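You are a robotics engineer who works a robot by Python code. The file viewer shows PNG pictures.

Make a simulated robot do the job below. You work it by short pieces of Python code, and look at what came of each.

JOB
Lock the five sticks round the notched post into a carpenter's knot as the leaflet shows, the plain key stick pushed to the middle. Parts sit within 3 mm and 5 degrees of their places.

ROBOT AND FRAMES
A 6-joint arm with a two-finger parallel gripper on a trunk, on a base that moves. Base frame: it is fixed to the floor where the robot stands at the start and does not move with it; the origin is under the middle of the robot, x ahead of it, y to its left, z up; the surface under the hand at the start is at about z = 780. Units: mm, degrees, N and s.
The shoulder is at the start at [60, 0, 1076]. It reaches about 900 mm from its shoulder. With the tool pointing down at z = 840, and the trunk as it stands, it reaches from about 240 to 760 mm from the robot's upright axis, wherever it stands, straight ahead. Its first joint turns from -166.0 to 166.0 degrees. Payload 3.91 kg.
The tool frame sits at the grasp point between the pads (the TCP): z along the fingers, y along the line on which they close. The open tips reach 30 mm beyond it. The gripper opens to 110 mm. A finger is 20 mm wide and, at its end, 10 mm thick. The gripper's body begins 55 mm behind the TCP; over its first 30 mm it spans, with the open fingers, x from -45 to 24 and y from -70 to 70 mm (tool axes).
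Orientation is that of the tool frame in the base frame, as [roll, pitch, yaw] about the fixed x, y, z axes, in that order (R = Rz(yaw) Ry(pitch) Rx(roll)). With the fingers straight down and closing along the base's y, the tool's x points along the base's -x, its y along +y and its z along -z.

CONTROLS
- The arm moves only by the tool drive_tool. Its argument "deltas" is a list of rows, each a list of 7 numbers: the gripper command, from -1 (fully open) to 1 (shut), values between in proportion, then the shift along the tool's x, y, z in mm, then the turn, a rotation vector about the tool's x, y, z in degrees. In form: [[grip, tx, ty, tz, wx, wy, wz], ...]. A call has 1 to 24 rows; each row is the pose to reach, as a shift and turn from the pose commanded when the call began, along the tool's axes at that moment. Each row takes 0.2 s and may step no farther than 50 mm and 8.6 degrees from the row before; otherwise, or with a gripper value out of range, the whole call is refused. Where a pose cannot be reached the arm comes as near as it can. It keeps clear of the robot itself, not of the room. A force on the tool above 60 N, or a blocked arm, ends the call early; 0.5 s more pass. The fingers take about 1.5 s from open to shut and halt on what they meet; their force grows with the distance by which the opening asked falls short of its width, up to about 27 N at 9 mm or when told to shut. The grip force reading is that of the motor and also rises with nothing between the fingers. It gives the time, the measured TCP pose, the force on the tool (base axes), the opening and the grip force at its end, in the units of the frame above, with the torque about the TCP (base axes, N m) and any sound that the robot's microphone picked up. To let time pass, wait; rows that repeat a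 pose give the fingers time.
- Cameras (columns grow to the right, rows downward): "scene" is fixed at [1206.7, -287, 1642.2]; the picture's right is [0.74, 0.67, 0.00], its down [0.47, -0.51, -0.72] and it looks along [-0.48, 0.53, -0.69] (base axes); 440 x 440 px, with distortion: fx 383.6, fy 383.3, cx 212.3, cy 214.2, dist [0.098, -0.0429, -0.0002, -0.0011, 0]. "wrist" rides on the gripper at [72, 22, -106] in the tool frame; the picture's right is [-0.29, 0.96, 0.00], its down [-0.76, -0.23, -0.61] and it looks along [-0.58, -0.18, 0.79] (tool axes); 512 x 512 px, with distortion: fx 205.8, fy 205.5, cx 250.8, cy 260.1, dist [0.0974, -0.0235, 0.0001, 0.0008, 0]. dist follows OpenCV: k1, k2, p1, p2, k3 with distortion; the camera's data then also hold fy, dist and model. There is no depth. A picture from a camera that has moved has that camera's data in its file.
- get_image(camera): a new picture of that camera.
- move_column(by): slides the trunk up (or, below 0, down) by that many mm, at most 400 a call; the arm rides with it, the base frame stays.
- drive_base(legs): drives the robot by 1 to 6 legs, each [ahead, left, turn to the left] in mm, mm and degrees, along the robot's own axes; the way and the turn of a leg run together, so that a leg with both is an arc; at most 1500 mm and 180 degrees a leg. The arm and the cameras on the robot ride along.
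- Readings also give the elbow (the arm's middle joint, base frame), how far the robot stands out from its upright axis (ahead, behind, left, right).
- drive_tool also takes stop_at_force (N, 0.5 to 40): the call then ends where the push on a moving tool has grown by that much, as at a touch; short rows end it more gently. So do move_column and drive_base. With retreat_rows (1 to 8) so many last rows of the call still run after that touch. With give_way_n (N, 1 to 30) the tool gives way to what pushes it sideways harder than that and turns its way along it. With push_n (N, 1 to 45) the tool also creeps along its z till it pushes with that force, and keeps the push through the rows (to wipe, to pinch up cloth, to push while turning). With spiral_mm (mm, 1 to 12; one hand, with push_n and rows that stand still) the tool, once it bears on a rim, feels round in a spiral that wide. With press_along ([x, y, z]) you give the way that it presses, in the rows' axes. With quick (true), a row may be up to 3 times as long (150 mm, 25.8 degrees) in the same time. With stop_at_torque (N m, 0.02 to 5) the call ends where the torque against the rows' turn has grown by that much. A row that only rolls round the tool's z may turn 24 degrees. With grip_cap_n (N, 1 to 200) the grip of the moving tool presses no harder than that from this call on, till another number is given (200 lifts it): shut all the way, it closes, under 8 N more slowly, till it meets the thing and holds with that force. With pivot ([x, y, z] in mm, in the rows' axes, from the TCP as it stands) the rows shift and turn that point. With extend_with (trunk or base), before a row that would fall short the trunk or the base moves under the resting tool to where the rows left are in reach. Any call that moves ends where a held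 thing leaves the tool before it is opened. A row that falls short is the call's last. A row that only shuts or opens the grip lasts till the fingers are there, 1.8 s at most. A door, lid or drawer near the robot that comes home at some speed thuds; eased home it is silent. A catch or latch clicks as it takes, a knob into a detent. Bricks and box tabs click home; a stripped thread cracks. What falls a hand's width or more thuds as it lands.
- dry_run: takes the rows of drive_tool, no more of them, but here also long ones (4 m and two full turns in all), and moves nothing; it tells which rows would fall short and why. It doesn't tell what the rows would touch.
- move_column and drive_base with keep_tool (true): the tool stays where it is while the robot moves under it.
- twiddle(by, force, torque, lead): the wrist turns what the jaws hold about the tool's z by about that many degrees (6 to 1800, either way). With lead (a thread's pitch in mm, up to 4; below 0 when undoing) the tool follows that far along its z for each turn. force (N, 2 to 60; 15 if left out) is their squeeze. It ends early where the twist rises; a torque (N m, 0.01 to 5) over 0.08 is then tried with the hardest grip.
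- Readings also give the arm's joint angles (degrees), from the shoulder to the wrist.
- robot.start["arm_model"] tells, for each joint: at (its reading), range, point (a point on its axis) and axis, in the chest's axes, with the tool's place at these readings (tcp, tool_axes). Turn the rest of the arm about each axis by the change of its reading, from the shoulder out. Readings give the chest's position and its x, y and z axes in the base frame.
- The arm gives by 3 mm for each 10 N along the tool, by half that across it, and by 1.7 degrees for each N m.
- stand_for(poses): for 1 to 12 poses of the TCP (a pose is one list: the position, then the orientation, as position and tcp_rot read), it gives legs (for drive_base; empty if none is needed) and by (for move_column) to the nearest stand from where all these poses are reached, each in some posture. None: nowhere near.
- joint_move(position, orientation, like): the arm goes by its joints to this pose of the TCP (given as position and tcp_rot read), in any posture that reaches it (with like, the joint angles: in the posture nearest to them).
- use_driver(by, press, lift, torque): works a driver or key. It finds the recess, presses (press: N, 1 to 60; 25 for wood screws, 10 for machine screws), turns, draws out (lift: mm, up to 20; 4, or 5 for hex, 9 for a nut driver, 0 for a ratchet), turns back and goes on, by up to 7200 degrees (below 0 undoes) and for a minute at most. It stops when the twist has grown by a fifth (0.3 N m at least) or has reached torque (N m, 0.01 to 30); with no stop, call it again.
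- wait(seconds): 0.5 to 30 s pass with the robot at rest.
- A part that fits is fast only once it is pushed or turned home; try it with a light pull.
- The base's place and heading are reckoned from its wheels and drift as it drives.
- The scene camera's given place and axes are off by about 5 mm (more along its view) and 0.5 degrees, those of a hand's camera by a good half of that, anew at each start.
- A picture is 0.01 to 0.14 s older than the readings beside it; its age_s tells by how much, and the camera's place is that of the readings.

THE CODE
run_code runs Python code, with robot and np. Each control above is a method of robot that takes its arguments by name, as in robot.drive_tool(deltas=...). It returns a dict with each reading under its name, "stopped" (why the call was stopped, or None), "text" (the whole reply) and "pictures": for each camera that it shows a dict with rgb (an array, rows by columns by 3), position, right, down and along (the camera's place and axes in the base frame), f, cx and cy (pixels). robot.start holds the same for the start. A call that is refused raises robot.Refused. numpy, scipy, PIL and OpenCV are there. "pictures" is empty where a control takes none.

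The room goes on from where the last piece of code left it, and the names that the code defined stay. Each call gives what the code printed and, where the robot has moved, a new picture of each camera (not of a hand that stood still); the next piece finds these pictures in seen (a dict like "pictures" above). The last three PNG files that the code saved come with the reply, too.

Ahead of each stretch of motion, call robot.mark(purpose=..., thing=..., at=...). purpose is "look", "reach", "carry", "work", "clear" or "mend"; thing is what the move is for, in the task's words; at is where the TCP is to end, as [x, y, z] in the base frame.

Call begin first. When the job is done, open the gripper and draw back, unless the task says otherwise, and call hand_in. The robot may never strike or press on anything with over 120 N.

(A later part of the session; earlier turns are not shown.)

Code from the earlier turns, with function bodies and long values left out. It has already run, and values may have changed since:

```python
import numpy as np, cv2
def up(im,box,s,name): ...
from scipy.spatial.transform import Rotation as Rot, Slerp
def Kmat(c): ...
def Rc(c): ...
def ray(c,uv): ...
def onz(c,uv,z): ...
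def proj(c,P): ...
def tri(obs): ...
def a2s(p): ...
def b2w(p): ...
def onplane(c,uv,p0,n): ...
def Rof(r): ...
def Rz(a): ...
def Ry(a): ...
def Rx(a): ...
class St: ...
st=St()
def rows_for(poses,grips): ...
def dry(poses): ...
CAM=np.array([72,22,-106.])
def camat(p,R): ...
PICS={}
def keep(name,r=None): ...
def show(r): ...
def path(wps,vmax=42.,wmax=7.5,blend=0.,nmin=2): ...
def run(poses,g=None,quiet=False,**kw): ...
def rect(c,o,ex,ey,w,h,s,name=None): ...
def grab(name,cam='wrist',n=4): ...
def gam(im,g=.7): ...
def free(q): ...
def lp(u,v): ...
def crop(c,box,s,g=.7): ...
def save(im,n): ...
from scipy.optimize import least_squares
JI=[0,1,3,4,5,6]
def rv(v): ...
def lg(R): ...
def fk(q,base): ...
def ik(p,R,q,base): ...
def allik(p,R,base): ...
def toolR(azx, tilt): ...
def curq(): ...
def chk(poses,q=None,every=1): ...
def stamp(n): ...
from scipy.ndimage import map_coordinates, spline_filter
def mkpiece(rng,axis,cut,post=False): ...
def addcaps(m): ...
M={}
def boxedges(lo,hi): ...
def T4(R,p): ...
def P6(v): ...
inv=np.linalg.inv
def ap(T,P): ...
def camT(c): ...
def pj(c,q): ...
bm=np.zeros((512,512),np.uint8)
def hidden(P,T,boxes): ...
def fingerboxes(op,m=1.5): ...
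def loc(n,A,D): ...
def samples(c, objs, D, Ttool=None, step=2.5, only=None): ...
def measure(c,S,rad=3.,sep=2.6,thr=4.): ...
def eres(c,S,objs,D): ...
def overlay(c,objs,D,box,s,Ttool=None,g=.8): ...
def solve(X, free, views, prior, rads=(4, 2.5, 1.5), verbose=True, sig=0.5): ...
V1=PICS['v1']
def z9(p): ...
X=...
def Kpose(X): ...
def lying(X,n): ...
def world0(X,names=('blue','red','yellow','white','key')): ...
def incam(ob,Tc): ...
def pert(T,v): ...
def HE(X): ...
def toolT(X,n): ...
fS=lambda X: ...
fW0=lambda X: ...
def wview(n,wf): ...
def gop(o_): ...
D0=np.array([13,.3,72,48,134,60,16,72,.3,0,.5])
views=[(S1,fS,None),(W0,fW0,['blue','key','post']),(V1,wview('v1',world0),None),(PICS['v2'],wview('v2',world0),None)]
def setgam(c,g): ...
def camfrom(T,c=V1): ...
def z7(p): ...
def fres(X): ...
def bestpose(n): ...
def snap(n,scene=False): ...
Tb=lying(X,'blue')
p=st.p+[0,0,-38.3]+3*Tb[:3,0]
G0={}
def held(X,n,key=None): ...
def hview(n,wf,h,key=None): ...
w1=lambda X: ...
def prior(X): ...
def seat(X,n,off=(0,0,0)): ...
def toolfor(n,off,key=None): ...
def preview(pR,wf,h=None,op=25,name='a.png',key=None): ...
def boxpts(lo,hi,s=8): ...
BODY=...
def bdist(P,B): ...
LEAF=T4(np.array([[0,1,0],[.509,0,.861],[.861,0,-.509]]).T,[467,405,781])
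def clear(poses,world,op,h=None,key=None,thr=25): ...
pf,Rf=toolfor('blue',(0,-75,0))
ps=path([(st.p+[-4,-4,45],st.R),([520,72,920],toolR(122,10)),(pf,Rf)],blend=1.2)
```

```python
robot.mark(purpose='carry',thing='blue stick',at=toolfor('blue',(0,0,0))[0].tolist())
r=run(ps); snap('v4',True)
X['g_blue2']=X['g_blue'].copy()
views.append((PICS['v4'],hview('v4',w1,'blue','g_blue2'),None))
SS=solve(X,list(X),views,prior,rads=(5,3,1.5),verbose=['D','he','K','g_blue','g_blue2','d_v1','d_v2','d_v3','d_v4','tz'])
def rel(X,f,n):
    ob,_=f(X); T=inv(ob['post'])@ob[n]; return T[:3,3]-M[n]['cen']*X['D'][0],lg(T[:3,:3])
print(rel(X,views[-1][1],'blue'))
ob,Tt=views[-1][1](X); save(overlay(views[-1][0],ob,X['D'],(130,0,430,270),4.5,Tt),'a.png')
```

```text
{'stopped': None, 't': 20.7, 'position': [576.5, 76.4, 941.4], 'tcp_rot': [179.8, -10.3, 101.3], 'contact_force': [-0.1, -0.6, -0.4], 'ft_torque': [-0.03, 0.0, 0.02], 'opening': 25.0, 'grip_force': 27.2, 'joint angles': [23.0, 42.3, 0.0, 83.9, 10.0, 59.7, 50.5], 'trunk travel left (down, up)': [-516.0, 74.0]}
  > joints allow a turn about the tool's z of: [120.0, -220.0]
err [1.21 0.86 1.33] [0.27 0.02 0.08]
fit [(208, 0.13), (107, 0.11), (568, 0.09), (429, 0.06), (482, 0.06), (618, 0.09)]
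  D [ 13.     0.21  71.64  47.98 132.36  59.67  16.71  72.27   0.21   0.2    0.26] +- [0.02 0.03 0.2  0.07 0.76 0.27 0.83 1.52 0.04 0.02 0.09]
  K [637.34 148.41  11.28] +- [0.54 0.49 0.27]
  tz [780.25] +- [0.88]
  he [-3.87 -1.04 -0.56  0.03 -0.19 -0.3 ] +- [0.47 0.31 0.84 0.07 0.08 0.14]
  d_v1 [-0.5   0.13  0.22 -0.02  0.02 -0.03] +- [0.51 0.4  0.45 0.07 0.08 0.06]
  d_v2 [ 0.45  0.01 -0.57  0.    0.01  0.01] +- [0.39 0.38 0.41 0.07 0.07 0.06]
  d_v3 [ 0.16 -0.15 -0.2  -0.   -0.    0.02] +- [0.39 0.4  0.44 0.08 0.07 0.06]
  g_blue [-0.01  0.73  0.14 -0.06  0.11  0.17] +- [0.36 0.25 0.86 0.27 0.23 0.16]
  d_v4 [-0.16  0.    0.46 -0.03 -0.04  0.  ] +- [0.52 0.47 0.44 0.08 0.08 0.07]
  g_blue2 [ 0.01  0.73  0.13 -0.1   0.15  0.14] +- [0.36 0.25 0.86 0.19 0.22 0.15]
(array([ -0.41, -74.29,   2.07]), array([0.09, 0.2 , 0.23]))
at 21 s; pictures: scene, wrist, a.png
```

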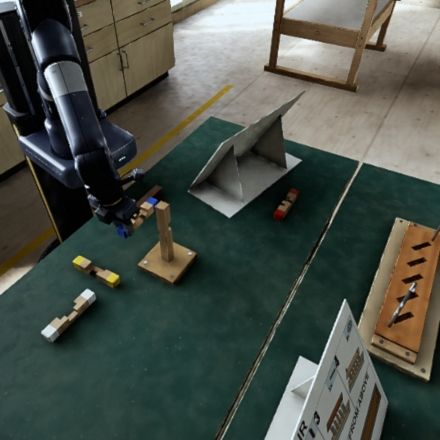

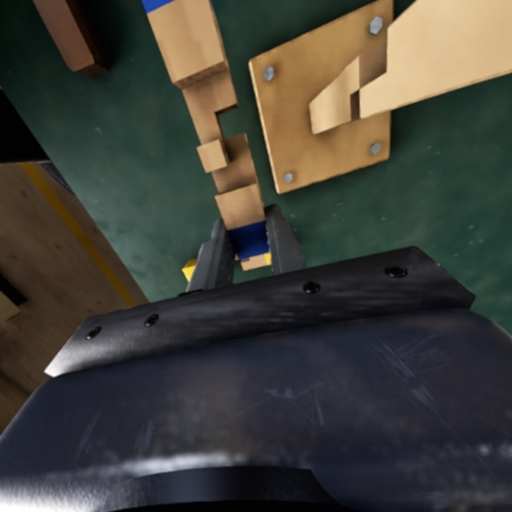

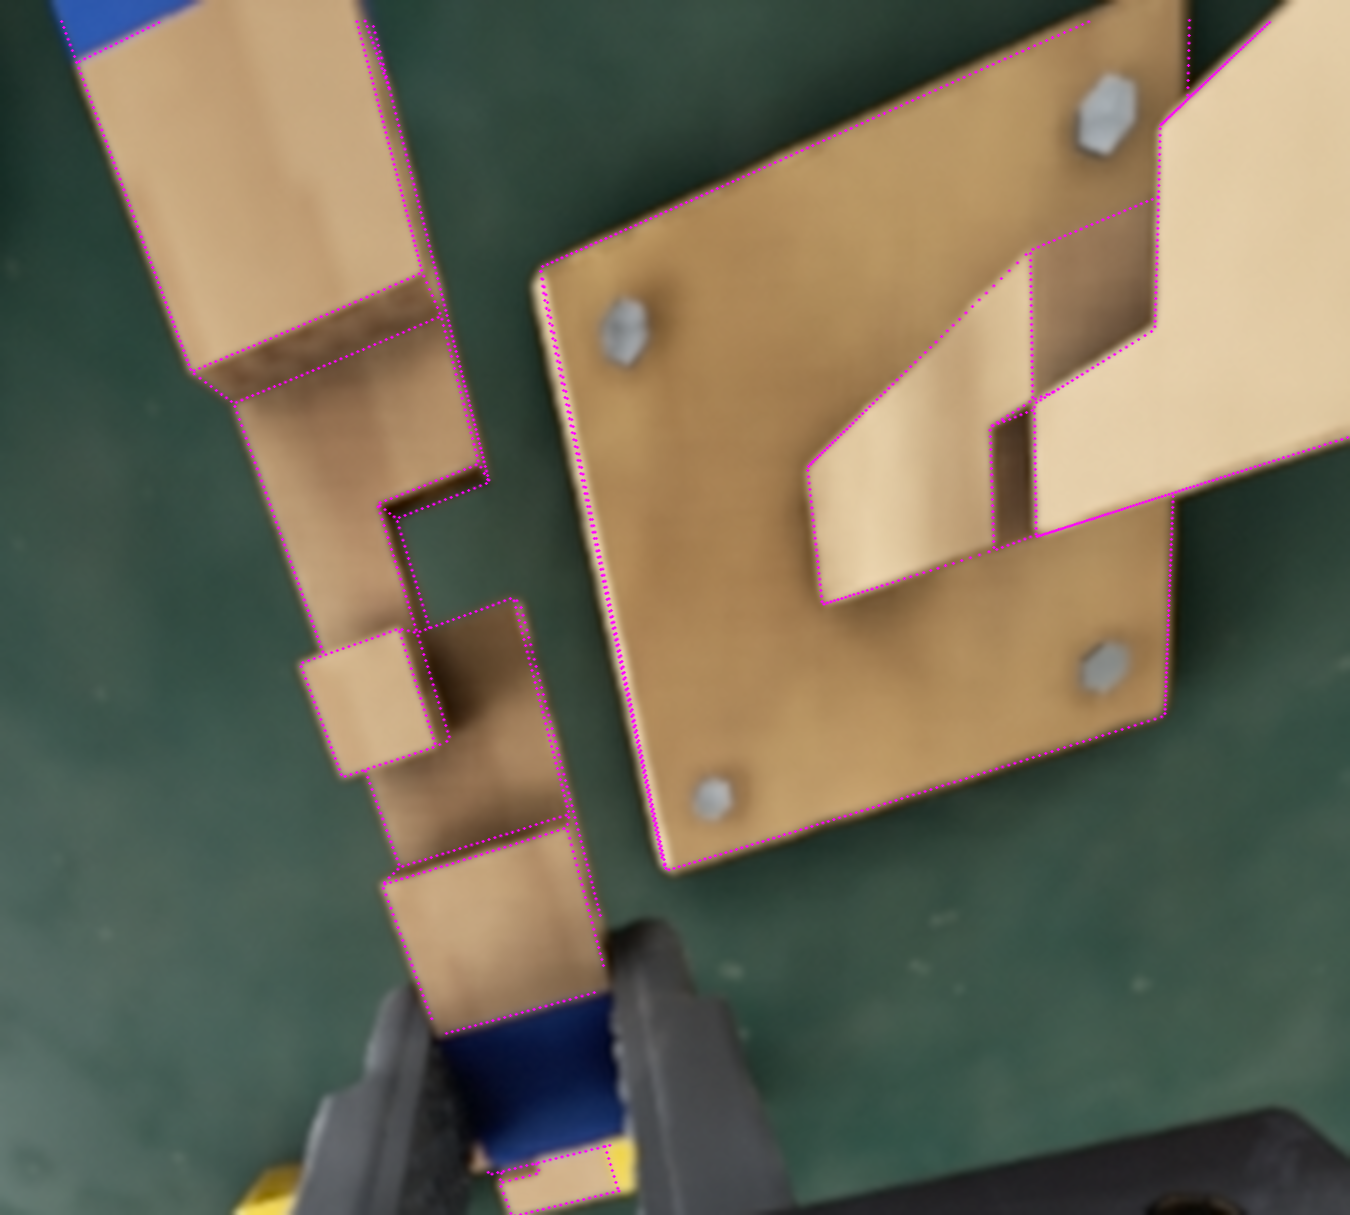

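```python
X['sc']=np.array([45.,.7])
def screwsP(X):
    s,h=X['sc'];D=X['D']; return np.array([[a*s,D[0]+b*s,-D[4]+h] for a in(-1,1) for b in(-1,1)])
def findscrews(c,fn,dbg=None):
    ob,Tt=fn(X); T=ob['post']; out=[]
    for i,P in enumerate(screwsP(X)):
        ring=ap(T,P+7*np.c_[np.cos(np.arange(12)*np.pi/6),np.sin(np.arange(12)*np.pi/6),np.zeros(12)])
        if ring[:,2].min()<10: continue
        q=pj(c,ring).round().astype(int)
        if q.min()<2 or q.max()>509 or not bm[q[:,1],q[:,0]].all(): continue
        if any(hidden(ring,To,loc(n,M[n]['boxes'],X['D'])).any() for n,To in ob.items()) or hidden(ring,Tt,fingerboxes(c['open'])).any(): continue
        P=P.copy()
        for it in range(3):
            g=np.arange(-8,8.01,.25);u,v=np.meshgrid(g,g);q=pj(c,ap(T,P+np.c_[u.ravel(),v.ravel(),0*u.ravel()]))
            col=np.stack([map_coordinates(sp,[q[:,1],q[:,0]],prefilter=False) for sp in c['sp']],-1).reshape(u.shape+(3,))
            rr=np.hypot(u,v);bg=np.median(col[(rr>6.5)&(rr<8)],axis=0)
            s=col[...,2]-col[...,0]*bg[2]/bg[0]; top=np.median(s[rr<2.5]); w=np.clip((s/top-.3)/.4,0,1)*(rr<6.5)
            P[:2]+=[(w*u).sum()/w.sum(),(w*v).sum()/w.sum()]
        out.append((i,pj(c,ap(T,P[None]))[0]))
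        if dbg: print(dbg,i,P,w.sum()/16)
    c['screws']=out
def scres(X,vs):
    out=[np.zeros(0)]
    for c,fn,_ in vs:
        if c.get('screws'):
            q=pj(c,ap(fn(X)[0]['post'],screwsP(X))); out+=[(q[i]-m)/.2 for i,m in c['screws']]
    return np.concatenate(out)
prior0=prior
findscrews(*views[2][:2],'v1');findscrews(*views[-1][:2],'v4')
import inspect
def solve(X,free,views,prior,rads=(4,2.5,1.5),verbose=True,sig=.4,report=None):
    sz=[len(X[k]) for k in free]; ofs=np.r_[0,np.cumsum(sz)]
    def un(x):
        Y=dict(X)
        for k,a,b in zip(free,ofs,ofs[1:]): Y[k]=x[a:b].copy()
        return Y
    x=np.concatenate([X[k] for k in free]).astype(float)
    for rad in rads:
        Y=un(x);SS=[]
        for c,fn,only in views:
            ob,Tt=fn(Y); S=measure(c,samples(c,ob,Y['D'],Tt),rad,thr=2.5)
            S['w']=np.clip(S['g']/12,0,1)*np.select([S['kind']==6,S['kind']==5,S['kind']==3],[.12,.2,.5],1)
            if only: k_=np.isin(S['n'],only); S={k:v[k_] for k,v in S.items()}
            SS.append(S)
        k_=max(.25,rad*.2)
        def f(x):
            Y=un(x);out=[]
            for(c,fn,_),S in zip(views,SS):
                e=eres(c,S,fn(Y)[0],Y['D']); out.append(S['w']*np.sign(e)*k_*np.sqrt(np.log1p((e/k_)**2))/sig)
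            return np.concatenate(out+[np.ravel(p) for p in prior(Y)]+[scres(Y,views),(Y['sc']-[45,.7])/[2,.5]])
        x0=x.copy(); sol=least_squares(lambda d:f(x0+d),np.zeros(len(x)),max_nfev=20,ftol=1e-4); x=x0+sol.x
    Y=un(x); X.update(Y)
    C=np.linalg.pinv(sol.jac.T@sol.jac); sd=np.sqrt(np.diag(C))
    if verbose:
        print('fit',[(len(S['n']),round(float(np.median(np.abs(eres(c,S,fn(Y)[0],Y['D'])))),2)) for(c,fn,_),S in zip(views,SS)],'screws',scres(Y,views[-2:])*.2)
        for k,a,b in zip(free,ofs,ofs[1:]):
            if verbose is True or k in verbose: print(' ',k,X[k],'+-',sd[a:b])
    for nm,fr in (report or {}).items():
        v=fr(Y); J=np.array([(fr(un(x+1e-4*e))-v)/1e-4 for e in np.eye(len(x))]).T
        print(' REL',nm,v,'+-',np.sqrt(np.diag(J@C@J.T)))
    return SS
def relf(f,n): return lambda X:np.concatenate(rel(X,f,n))
views[-1]=(PICS['v4'],hview('v4',w1,'blue'),None); del X['g_blue2']
SS=solve(X,list(X),views,prior,rads=(2,1.5),verbose=['D','he','K','g_blue','d_v1','d_v2','d_v3','d_v4','tz','sc'],report={'blue':relf(views[-1][1],'blue')})
```

```text
v1 0 [ -44.28  -31.05 -131.66] 53.31773241774326
v1 1 [ -45.27   57.82 -131.66] 68.54262235836575
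v1 2 [  46.94  -31.36 -131.66] 55.733652704276125
v1 3 [  45.86   61.63 -131.66] 65.05370295058461
v4 0 [ -45.28  -32.58 -131.66] 58.371371668918464
v4 1 [ -46.52   58.72 -131.66] 66.46457916773883
v4 2 [  45.84  -31.4  -131.66] 54.56023133325387
v4 3 [  45.23   59.61 -131.66] 61.16114849910213
fit [(235, 0.16), (119, 0.13), (591, 0.1), (489, 0.06), (531, 0.07), (645, 0.09)] screws [-0.09 -0.17  0.01  0.32 -0.24  0.21  0.05 -0.22]
  D [ 13.     0.21  71.61  47.97 130.6   59.43  18.16  72.82   0.21   0.21   0.28] +- [0.02 0.02 0.26 0.06 0.53 0.34 0.45 1.28 0.03 0.02 0.06]
  K [637.34 148.16  11.85] +- [0.53 0.48 0.16]
  tz [780.22] +- [0.9]
  he [-3.98 -1.11 -0.45  0.   -0.2  -0.29] +- [0.46 0.3  0.87 0.06 0.07 0.14]
  d_v1 [-0.6   0.09  0.41  0.01  0.   -0.04] +- [0.52 0.39 0.43 0.07 0.07 0.06]
  d_v2 [ 0.53  0.12 -0.51 -0.01  0.01  0.01] +- [0.39 0.37 0.4  0.07 0.07 0.05]
  d_v3 [ 0.24 -0.14 -0.21 -0.01 -0.01  0.03] +- [0.39 0.4  0.44 0.08 0.07 0.06]
  g_blue [ 0.13  0.72  0.06 -0.06  0.12  0.13] +- [0.36 0.24 0.89 0.12 0.14 0.14]
  d_v4 [-0.21 -0.09  0.19 -0.01 -0.06  0.01] +- [0.51 0.47 0.42 0.07 0.07 0.07]
  sc [45.31  1.17] +- [0.1  0.33]
 REL blue [ -1.2  -74.3    2.1    0.14   0.19  -0.34] +- [0.09 0.13 0.2  0.11 0.13 0.08]
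at 21 s; pictures: none, as the robot has not moved
```

```python
def corr(n,off,fn=None,rot=(0,0,0),cur=None):
    K=Kpose(X)
    if cur is None:
        ob,_=(fn or views[-1][1])(X); cur=inv(ob['post'])@ob[n]
    T=K@T4(rv(rot),M[n]['cen']*X['D'][0]+np.array(off))@inv(K@cur)@T4(st.R,st.p)
    return T[:3,3],T[:3,:3]
r=run(path([corr('blue',(0,-40,0))],vmax=20)); snap('v5')
views.append((PICS['v5'],hview('v5',w1,'blue'),None))
solve(X,['d_v5'],views[-1:],prior,rads=(4,2),verbose=False); findscrews(*views[-1][:2],'v5')
SS=solve(X,list(X),views,prior,rads=(2,1.5),verbose=['D','he','K','g_blue','d_v4','d_v5','tz','sc'],report={'blue4':relf(views[-2][1],'blue'),'blue':relf(views[-1][1],'blue')})
ob,Tt=views[-1][1](X); save(overlay(views[-1][0],ob,X['D'],(130,0,430,270),4.5,Tt),'a.png')
```

```text
{'stopped': None, 't': 22.3, 'position': [609.0, 81.3, 939.1], 'tcp_rot': [-179.9, -10.2, 101.8], 'contact_force': [0.6, -0.3, -0.6], 'ft_torque': [-0.02, 0.0, 0.01], 'opening': 25.0, 'grip_force': 27.0, 'joint angles': [20.9, 46.1, 0.0, 77.1, 9.7, 62.6, 52.8], 'trunk travel left (down, up)': [-516.0, 74.0]}
  > joints allow a turn about the tool's z of: [120.0, -220.0]
err [-0.5  -0.26  0.92] [0.33 0.19 0.29]
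v5 3 [  45.42   58.16 -129.43] 56.30321723867448
fit [(235, 0.15), (119, 0.13), (591, 0.1), (490, 0.07), (536, 0.06), (656, 0.09), (688, 0.08)] screws [-0.08 -0.23  0.06  0.28 -0.24  0.22  0.07 -0.2  -0.17 -0.09]
  D [ 13.     0.2   71.56  47.96 130.25  59.37  18.23  75.24   0.2    0.2    0.29] +- [0.02 0.02 0.26 0.06 0.48 0.31 0.42 0.23 0.03 0.02 0.05]
  K [636.97 148.21  11.87] +- [0.44 0.44 0.14]
  tz [780.27] +- [0.87]
  he [-3.91 -1.19 -0.58 -0.04 -0.18 -0.3 ] +- [0.42 0.28 0.85 0.05 0.06 0.13]
  g_blue [0.04 0.76 0.21 0.   0.1  0.14] +- [0.33 0.23 0.86 0.1  0.11 0.13]
  d_v4 [-0.58 -0.17 -0.1  -0.03 -0.05  0.03] +- [0.41 0.39 0.36 0.06 0.06 0.06]
  sc [45.28  1.16] +- [0.1  0.33]
  d_v5 [ 0.59  0.07  0.31  0.04 -0.07 -0.03] +- [0.42 0.39 0.36 0.06 0.06 0.06]
 REL blue4 [ -1.17 -74.32   2.16   0.19   0.16  -0.33] +- [0.08 0.12 0.17 0.09 0.1  0.06]
 REL blue [  0.71 -39.98   0.98  -0.06   0.16   0.1 ] +- [0.06 0.07 0.23 0.09 0.1  0.06]
at 22 s; pictures: scene, wrist, a.png
```

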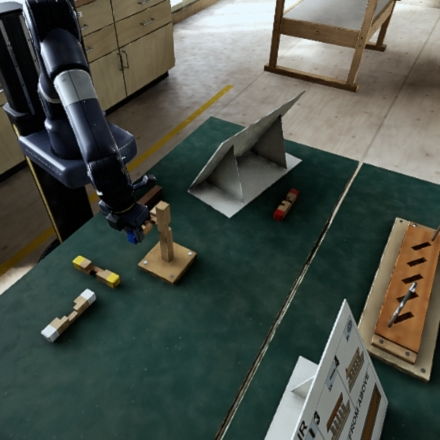

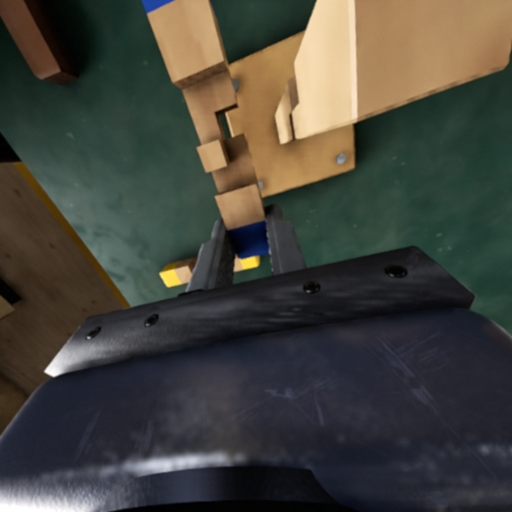

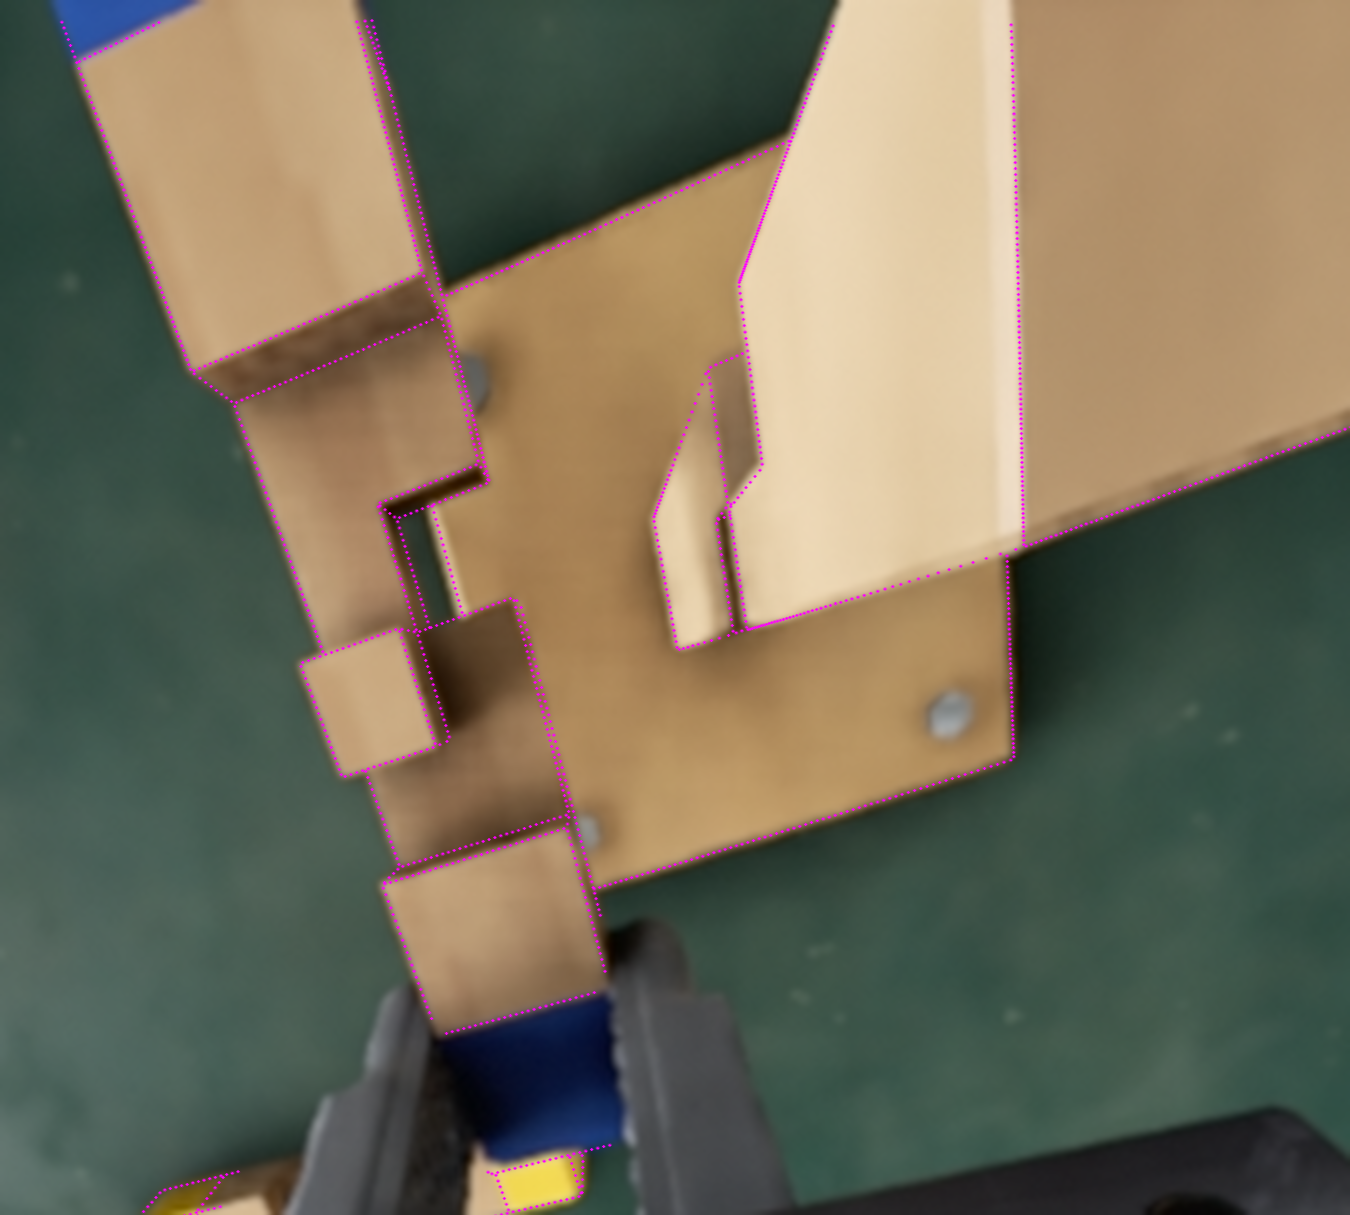

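```python
c=PICS['v5']
def enh(c,box,s):
    x0,y0,x1,y1=box
    im=cv2.resize(np.ascontiguousarray(c['rgb'][y0:y1,x0:x1]).astype(np.float32),None,fx=s,fy=s,interpolation=cv2.INTER_CUBIC)
    return np.clip(im+1.0*(im-cv2.GaussianBlur(im,(0,0),4*s)),0,255)
save(enh(c,(265,0,512,160),5.5)*.9,'a.png')
save(enh(PICS['v4'],(295,0,512,150),6)*.9,'b.png')
ob,Tt=views[-1][1](X); print(inv(ob['post'])[:3,3])
```

```text
[ 11.7  -19.12 127.78]
at 22 s; pictures: a.png, b.png
```

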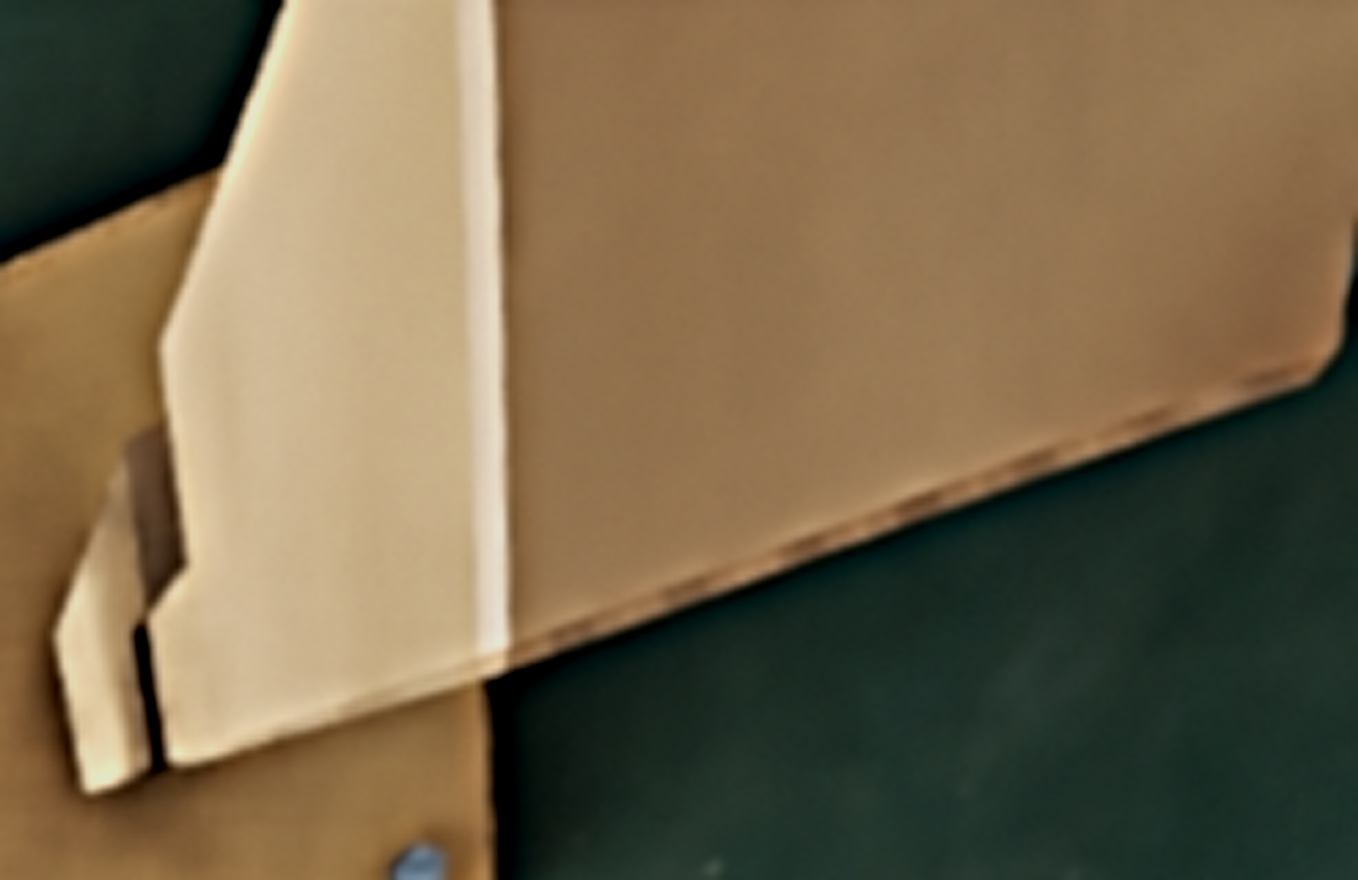

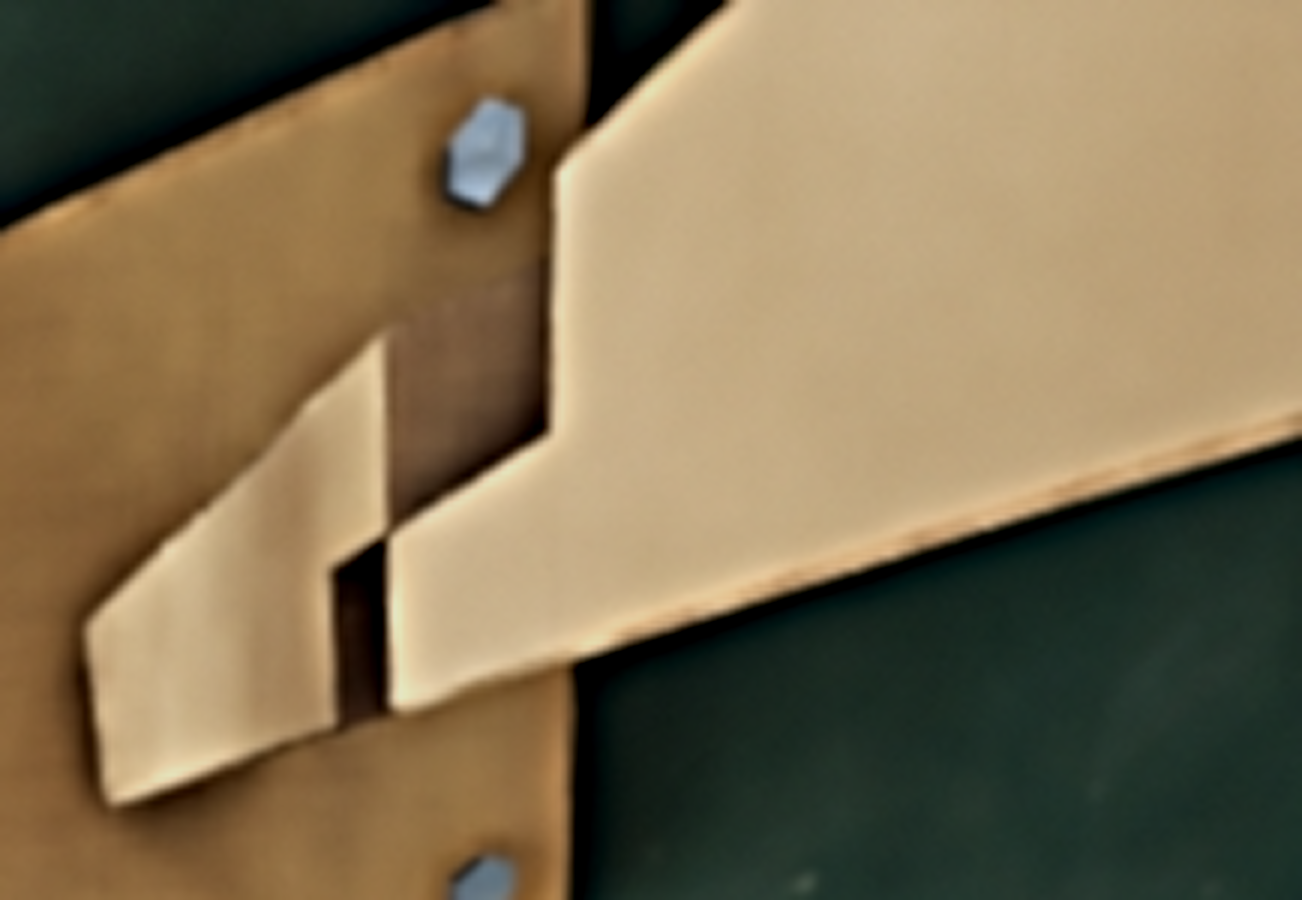

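```python
for m in M.values():
    for k in('edges','boxes'):
        if m[k].shape[-1]==11: m[k]=np.concatenate([m[k],np.zeros(m[k].shape[:-1]+(1,))],-1)
E=np.eye(12); m=M['post']; z0=E[0]+E[1]; zt=E[7]; b=E[11]
ed=[];kd=[]
for A,k in zip(m['edges'],m['kinds']):
    top=A[:,2,7]>0
    if top.all(): continue
    A=A.copy(); A[top,2]=z0
    if np.abs(A[0]-A[1]).max()>0: ed.append(A);kd.append(k)
bx=[]
for A in m['boxes']:
    A=A.copy(); A[A[:,2,7]>0,2]=z0
    if np.abs(A[0,2]-A[1,2]).max()>0: bx.append(A)
x0,x1,y0,y1=-E[0]+E[9],E[0]-E[9],E[9],2*E[0]-E[9]
def ringe(P):
    for i in range(4):
        A=np.array([P[i],P[(i+1)%4]])
        if A[:,2,7].any(): ed.append(A);kd.append(1)
for y in(y0,y1): ringe([[x0+b,y,z0],[x1-b,y,z0],[x1-b,y,zt-b],[x0+b,y,zt-b]])
for x in(x0,x1): ringe([[x,y0+b,z0],[x,y1-b,z0],[x,y1-b,zt-b],[x,y0+b,zt-b]])
ringe([[x0+b,y0+b,zt],[x1-b,y0+b,zt],[x1-b,y1-b,zt],[x0+b,y1-b,zt]])
bx+=[np.array([[x0+b,y0,z0],[x1-b,y1,zt-b]]),np.array([[x0,y0+b,z0],[x1,y1-b,zt-b]]),np.array([[x0+b,y0+b,z0],[x1-b,y1-b,zt]])]
m['edges']=np.array(ed);m['kinds']=np.array(kd);m['boxes']=np.array(bx)
D0=np.r_[D0[:11],.7]; X['D']=np.r_[X['D'][:11],.7]; X['D'][7]=73
SS=solve(X,list(X),views,prior,rads=(3,2,1.5),verbose=['D','he','K','g_blue','d_v4','d_v5','tz','sc'],report={'blue4':relf(views[-2][1],'blue'),'blue':relf(views[-1][1],'blue')})
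ob,Tt=views[-1][1](X); save(overlay(views[-1][0],ob,X['D'],(265,0,512,170),5.5,Tt),'a.png')
```

```text
Traceback (most recent call last):
  File "code25", line 52, in solve
    x0=x.copy(); sol=least_squares(lambda d:f(x0+d),np.zeros(len(x)),max_nfev=20,ftol=1e-4); x=x0+sol.x
                     ~~~~~~~~~~~~~^^^^^^^^^^^^^^^^^^^^^^^^^^^^^^^^^^^^^^^^^^^^^^^^^^^^^^^^^
  File "code25", line 52, in <lambda>
    x0=x.copy(); sol=least_squares(lambda d:f(x0+d),np.zeros(len(x)),max_nfev=20,ftol=1e-4); x=x0+sol.x
                                            ~^^^^^^
  File "code25", line 51, in f
    return np.concatenate(out+[np.ravel(p) for p in prior(Y)]+[scres(Y,views),(Y['sc']-[45,.7])/[2,.5]])
                                                    ~~~~~^^^
  File "code22", line 11, in prior
    out=[X['cs']/[8,8,8,.6,.6,.6],X['c0']/[8,8,3,.4,.4,.6],X['he']/[3,3,3,.3,.3,.3],(X['D']-D0)/[.02,.5,3,.1,5,3,3,5,.5,.5,1],(X['tz']-780)/2,fres(X)*.7,(X['fg']-[10,30,0])/[.5,1,1]]
                                                                                    ~~~~~~~~~~~^~~~~~~~~~~~~~~~~~~~~~~~~~~~~~
ValueError: operands could not be broadcast together with shapes (12,) (11,)
at 22 s; pictures: none, as the robot has not moved
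```

```python
DS=np.array([.02,.5,3,.1,5,3,3,5,.5,.5,1,.3])
def prior(X):
    out=[X['cs']/[8,8,8,.6,.6,.6],X['c0']/[8,8,3,.4,.4,.6],X['he']/[3,3,3,.3,.3,.3],(X['D']-D0)/DS,(X['tz']-780)/2,fres(X)*.7,(X['fg']-[10,30,0])/[.5,1,1]]
    return out+[X[k]/[.7,.7,.7,.1,.1,.1] for k in X if k.startswith('d_')]+[X[k]/[3,3,3,2,2,2] for k in X if k[:2] in('g_','k_')]
SS=solve(X,list(X),views,prior,rads=(3,2,1.5),verbose=['D','he','K','g_blue','d_v4','d_v5','tz','sc'],report={'blue4':relf(views[-2][1],'blue'),'blue':relf(views[-1][1],'blue')})
ob,Tt=views[-1][1](X); save(overlay(views[-1][0],ob,X['D'],(265,0,512,170),5.5,Tt),'a.png')
```

```text
fit [(217, 0.13), (119, 0.14), (592, 0.1), (491, 0.07), (537, 0.07), (565, 0.08), (754, 0.08)] screws [-0.14 -0.06  0.02  0.25 -0.29  0.2   0.09 -0.21  0.02 -0.13]
  D [ 12.99   0.2   71.56  47.96 131.71  59.37  18.1   73.19   0.21   0.19   0.26   0.7 ] +- [0.02 0.02 0.26 0.06 0.47 0.29 0.44 0.35 0.02 0.02 0.05 0.01]
  K [636.81 148.09  11.75] +- [0.44 0.44 0.14]
  tz [780.49] +- [0.87]
  he [-3.87 -0.69 -0.64  0.08 -0.17 -0.19] +- [0.42 0.28 0.85 0.05 0.06 0.13]
  g_blue [-0.06  0.96  0.31 -0.13  0.1   0.06] +- [0.33 0.23 0.86 0.1  0.11 0.13]
  d_v4 [-0.27 -0.13  0.09 -0.06  0.08 -0.01] +- [0.42 0.39 0.37 0.06 0.07 0.06]
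  sc [45.22  1.15] +- [0.1  0.33]
  d_v5 [ 0.61 -0.04 -0.    0.01 -0.01 -0.03] +- [0.42 0.39 0.37 0.06 0.06 0.06]
 REL blue4 [ -1.18 -73.64   0.89  -0.08   0.15  -0.34] +- [0.08 0.17 0.33 0.1  0.1  0.06]
 REL blue [  0.73 -39.63  -0.82  -0.26   0.13   0.13] +- [0.06 0.07 0.34 0.09 0.1  0.05]
at 22 s; pictures: a.png
```

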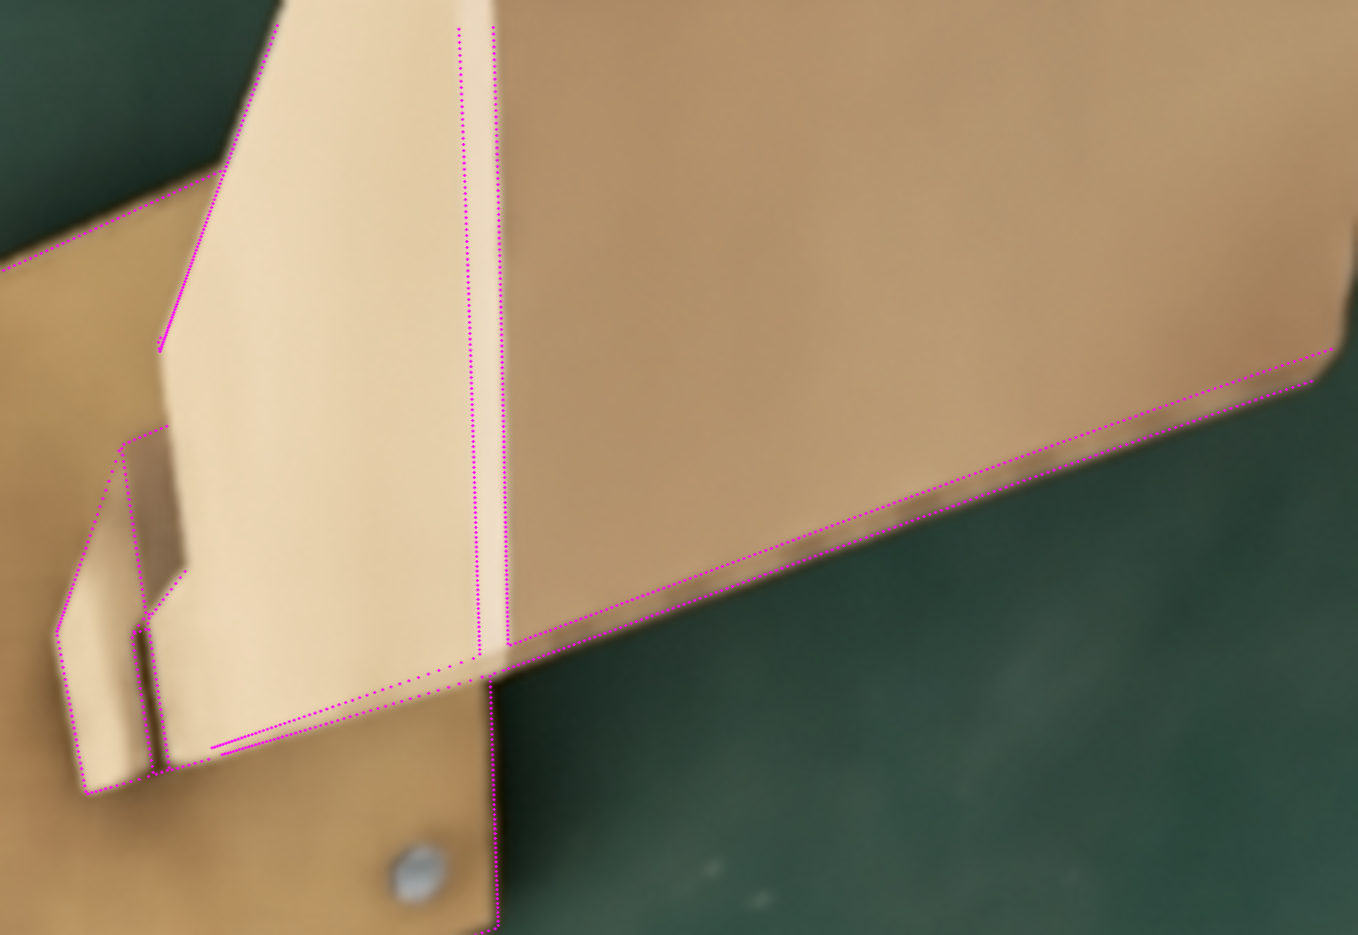

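```python
ims=[]
for v in(views[2],views[-2],views[-1]):
    ob,_=v[1](X); c=camfrom(inv(ob['post']),v[0]); c['rgb']=v[0]['rgb'].astype(np.float32)
    u,w=np.meshgrid(np.arange(-135,75,1/6.),np.arange(-17,17,.1)); q=proj(c,np.c_[w.ravel(),0*u.ravel()+.2,u.ravel()]).reshape(u.shape+(2,)).astype(np.float32)
    im=cv2.remap(c['rgb'],q[...,0],q[...,1],cv2.INTER_CUBIC)
    for x in(-12.8,12.8): im[int(round((x+17)*10)),::4]=[255,0,255]
    for z in(-132,-26,-13,13,26,72): im[::4,int((z+135)*6)]=[255,0,255]
    ims.append(im)
save(np.vstack(ims),'a.png')
for v,S in zip(views[-2:],SS[-2:]):
    e=eres(v[0],S,v[1](X)[0],X['D'])
    for n in('post','blue'):
        for i in sorted(set(S['i'][S['n']==n])):
            k=(S['n']==n)&(S['i']==i)
            if k.sum()>3: print(n,loc(n,M[n]['edges'][i],X['D']).round(1).tolist(),k.sum(),'g %.0f'%np.median(S['g'][k]),'e %.2f %.2f'%(np.median(e[k]),e[k].std()))
    print()
```

```text
post [[-12.8, 0.2, -131.7], [12.8, 0.2, -131.7]] 10 g 42 e -0.23 0.13
post [[-0.2, 0.2, -26.2], [12.8, 0.2, -26.2]] 9 g 37 e -0.17 0.07
post [[-12.8, 0.2, -13.2], [-0.2, 0.2, -13.2]] 11 g 45 e 0.07 0.12
post [[0.2, 0.2, -12.8], [12.8, 0.2, -12.8]] 9 g 70 e -0.02 0.07
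post [[-12.8, 0.2, -131.7], [-12.8, 0.2, -13.2]] 25 g 47 e -0.33 0.31
post [[0.2, 0.2, -12.8], [0.2, 0.2, 13.2]] 8 g 70 e 0.21 0.04
post [[12.8, 0.2, -131.7], [12.8, 0.2, -26.2]] 13 g 55 e 0.40 0.52
post [[12.8, 0.2, -12.8], [12.8, 0.2, 13.2]] 8 g 39 e 0.79 0.52
post [[-59.4, 72.4, -131.7], [59.4, 72.4, -131.7]] 17 g 21 e -1.42 0.21
post [[-59.4, -46.4, -131.7], [-59.4, 72.4, -131.7]] 52 g 26 e 0.11 0.09
post [[59.4, -46.4, -131.7], [59.4, 72.4, -131.7]] 44 g 30 e 0.10 0.33
post [[12.1, 0.2, 13.2], [12.1, 0.2, 72.5]] 12 g 18 e 0.01 0.05
post [[12.8, 0.9, 72.5], [12.8, 0.9, 13.2]] 12 g 45 e 0.04 0.06
blue [[-26.2, -12.8, -0.2], [0.2, -12.8, -0.2]] 22 g 35 e -0.02 0.06
blue [[12.8, -12.8, -0.2], [26.2, -12.8, -0.2]] 7 g 25 e -0.03 0.04
blue [[-71.6, -12.8, 12.8], [-26.2, -12.8, 12.8]] 35 g 43 e -0.02 0.07
blue [[0.2, -12.8, 12.8], [12.8, -12.8, 12.8]] 8 g 45 e -0.02 0.05
blue [[26.2, -12.8, 12.8], [71.6, -12.8, 12.8]] 11 g 34 e 0.02 0.07
blue [[-13.2, -0.2, -12.8], [0.2, -0.2, -12.8]] 8 g 3 e -0.02 0.10
blue [[-13.2, -0.2, -0.2], [0.2, -0.2, -0.2]] 8 g 30 e -0.02 0.08
blue [[0.2, -0.2, -0.2], [12.8, -0.2, -0.2]] 7 g 4 e -0.04 0.09
blue [[0.2, -0.2, 12.8], [12.8, -0.2, 12.8]] 9 g 46 e 0.04 0.06
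blue [[-71.6, 12.8, -12.8], [-13.2, 12.8, -12.8]] 15 g 14 e -0.00 0.08
blue [[-71.6, 12.8, 12.8], [-26.2, 12.8, 12.8]] 18 g 28 e 0.08 0.05
blue [[26.2, 12.8, 12.8], [71.6, 12.8, 12.8]] 4 g 17 e 0.05 0.04
blue [[-26.2, -12.8, -0.2], [-26.2, 12.8, -0.2]] 13 g 4 e -0.33 0.33
blue [[-26.2, -12.8, 12.8], [-26.2, 12.8, 12.8]] 20 g 37 e -0.04 0.05
blue [[-13.2, -0.2, -12.8], [-13.2, 12.8, -12.8]] 6 g 3 e -0.14 0.07
blue [[-13.2, -0.2, -0.2], [-13.2, 12.8, -0.2]] 7 g 33 e -0.02 0.03
blue [[0.2, -0.2, -0.2], [0.2, 12.8, -0.2]] 4 g 4 e 0.02 0.07
blue [[0.2, -12.8, 12.8], [0.2, -0.2, 12.8]] 7 g 33 e 0.04 0.05
blue [[12.8, -12.8, 12.8], [12.8, -0.2, 12.8]] 6 g 41 e 0.01 0.04
blue [[71.6, -12.8, 12.8], [71.6, 12.8, 12.8]] 7 g 52 e 0.48 0.06
blue [[-48.0, -12.8, 12.8], [-48.0, 12.8, 12.8]] 8 g 39 e 0.01 0.07
blue [[48.0, -12.8, 12.8], [48.0, 12.8, 12.8]] 13 g 15 e 0.00 0.11

post [[-12.8, 0.2, -131.7], [12.8, 0.2, -131.7]] 9 g 65 e -0.11 0.08
post [[-0.2, 0.2, -26.2], [12.8, 0.2, -26.2]] 4 g 32 e -0.22 0.14
post [[-12.8, 0.2, -13.2], [-0.2, 0.2, -13.2]] 9 g 19 e 0.05 0.12
post [[0.2, 0.2, -12.8], [12.8, 0.2, -12.8]] 5 g 63 e 0.09 0.10
post [[-12.8, 0.2, -131.7], [-12.8, 0.2, -13.2]] 12 g 38 e -0.17 0.24
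post [[-59.4, -46.4, -131.7], [59.4, -46.4, -131.7]] 10 g 61 e -0.77 0.06
post [[-59.4, 72.4, -131.7], [59.4, 72.4, -131.7]] 19 g 21 e -1.33 0.22
post [[-59.4, -46.4, -131.7], [-59.4, 72.4, -131.7]] 34 g 28 e 0.48 0.13
post [[59.4, -46.4, -131.7], [59.4, 72.4, -131.7]] 37 g 29 e 0.33 0.24
post [[12.1, 0.2, 72.5], [-12.1, 0.2, 72.5]] 49 g 12 e 0.03 0.14
post [[-12.1, 0.2, 72.5], [-12.1, 0.2, 13.2]] 34 g 56 e -0.05 0.13
post [[12.8, 25.1, 72.5], [12.8, 0.9, 72.5]] 60 g 21 e -0.03 0.06
post [[12.8, 0.9, 72.5], [12.8, 0.9, 13.2]] 4 g 36 e 0.14 0.03
post [[-12.1, 0.9, 73.2], [12.1, 0.9, 73.2]] 49 g 56 e 0.05 0.12
post [[12.1, 0.9, 73.2], [12.1, 25.1, 73.2]] 58 g 14 e -0.06 0.14
blue [[-26.2, -12.8, -0.2], [0.2, -12.8, -0.2]] 22 g 33 e -0.00 0.06
blue [[12.8, -12.8, -0.2], [26.2, -12.8, -0.2]] 7 g 20 e -0.01 0.07
blue [[-71.6, -12.8, 12.8], [-26.2, -12.8, 12.8]] 35 g 38 e 0.01 0.07
blue [[0.2, -12.8, 12.8], [12.8, -12.8, 12.8]] 8 g 37 e -0.00 0.03
blue [[26.2, -12.8, 12.8], [71.6, -12.8, 12.8]] 11 g 31 e 0.02 0.07
blue [[-13.2, -0.2, -12.8], [0.2, -0.2, -12.8]] 5 g 4 e 0.22 0.06
blue [[-13.2, -0.2, -0.2], [0.2, -0.2, -0.2]] 8 g 24 e -0.00 0.11
blue [[0.2, -0.2, -0.2], [12.8, -0.2, -0.2]] 7 g 3 e -0.06 0.08
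blue [[0.2, -0.2, 12.8], [12.8, -0.2, 12.8]] 9 g 42 e 0.03 0.06
blue [[-71.6, 12.8, -12.8], [-13.2, 12.8, -12.8]] 15 g 9 e 0.08 0.07
blue [[-71.6, 12.8, 12.8], [-26.2, 12.8, 12.8]] 18 g 38 e 0.06 0.06
blue [[26.2, 12.8, 12.8], [71.6, 12.8, 12.8]] 4 g 18 e 0.01 0.03
blue [[-26.2, -12.8, -0.2], [-26.2, 12.8, -0.2]] 14 g 4 e -0.36 0.21
blue [[-26.2, -12.8, 12.8], [-26.2, 12.8, 12.8]] 20 g 35 e -0.03 0.06
blue [[-13.2, -0.2, -12.8], [-13.2, 12.8, -12.8]] 5 g 32 e -0.25 0.15
blue [[-13.2, -0.2, -0.2], [-13.2, 12.8, -0.2]] 7 g 29 e -0.02 0.03
blue [[0.2, -0.2, -0.2], [0.2, 12.8, -0.2]] 5 g 25 e 0.07 0.13
blue [[0.2, -12.8, 12.8], [0.2, -0.2, 12.8]] 7 g 31 e 0.02 0.06
blue [[12.8, -12.8, 12.8], [12.8, -0.2, 12.8]] 6 g 35 e 0.00 0.06
blue [[71.6, -12.8, 12.8], [71.6, 12.8, 12.8]] 10 g 62 e 0.58 0.13
blue [[-48.0, -12.8, 12.8], [-48.0, 12.8, 12.8]] 8 g 35 e -0.00 0.06
blue [[48.0, -12.8, 12.8], [48.0, 12.8, 12.8]] 13 g 13 e 0.01 0.12
at 22 s; pictures: a.png
```

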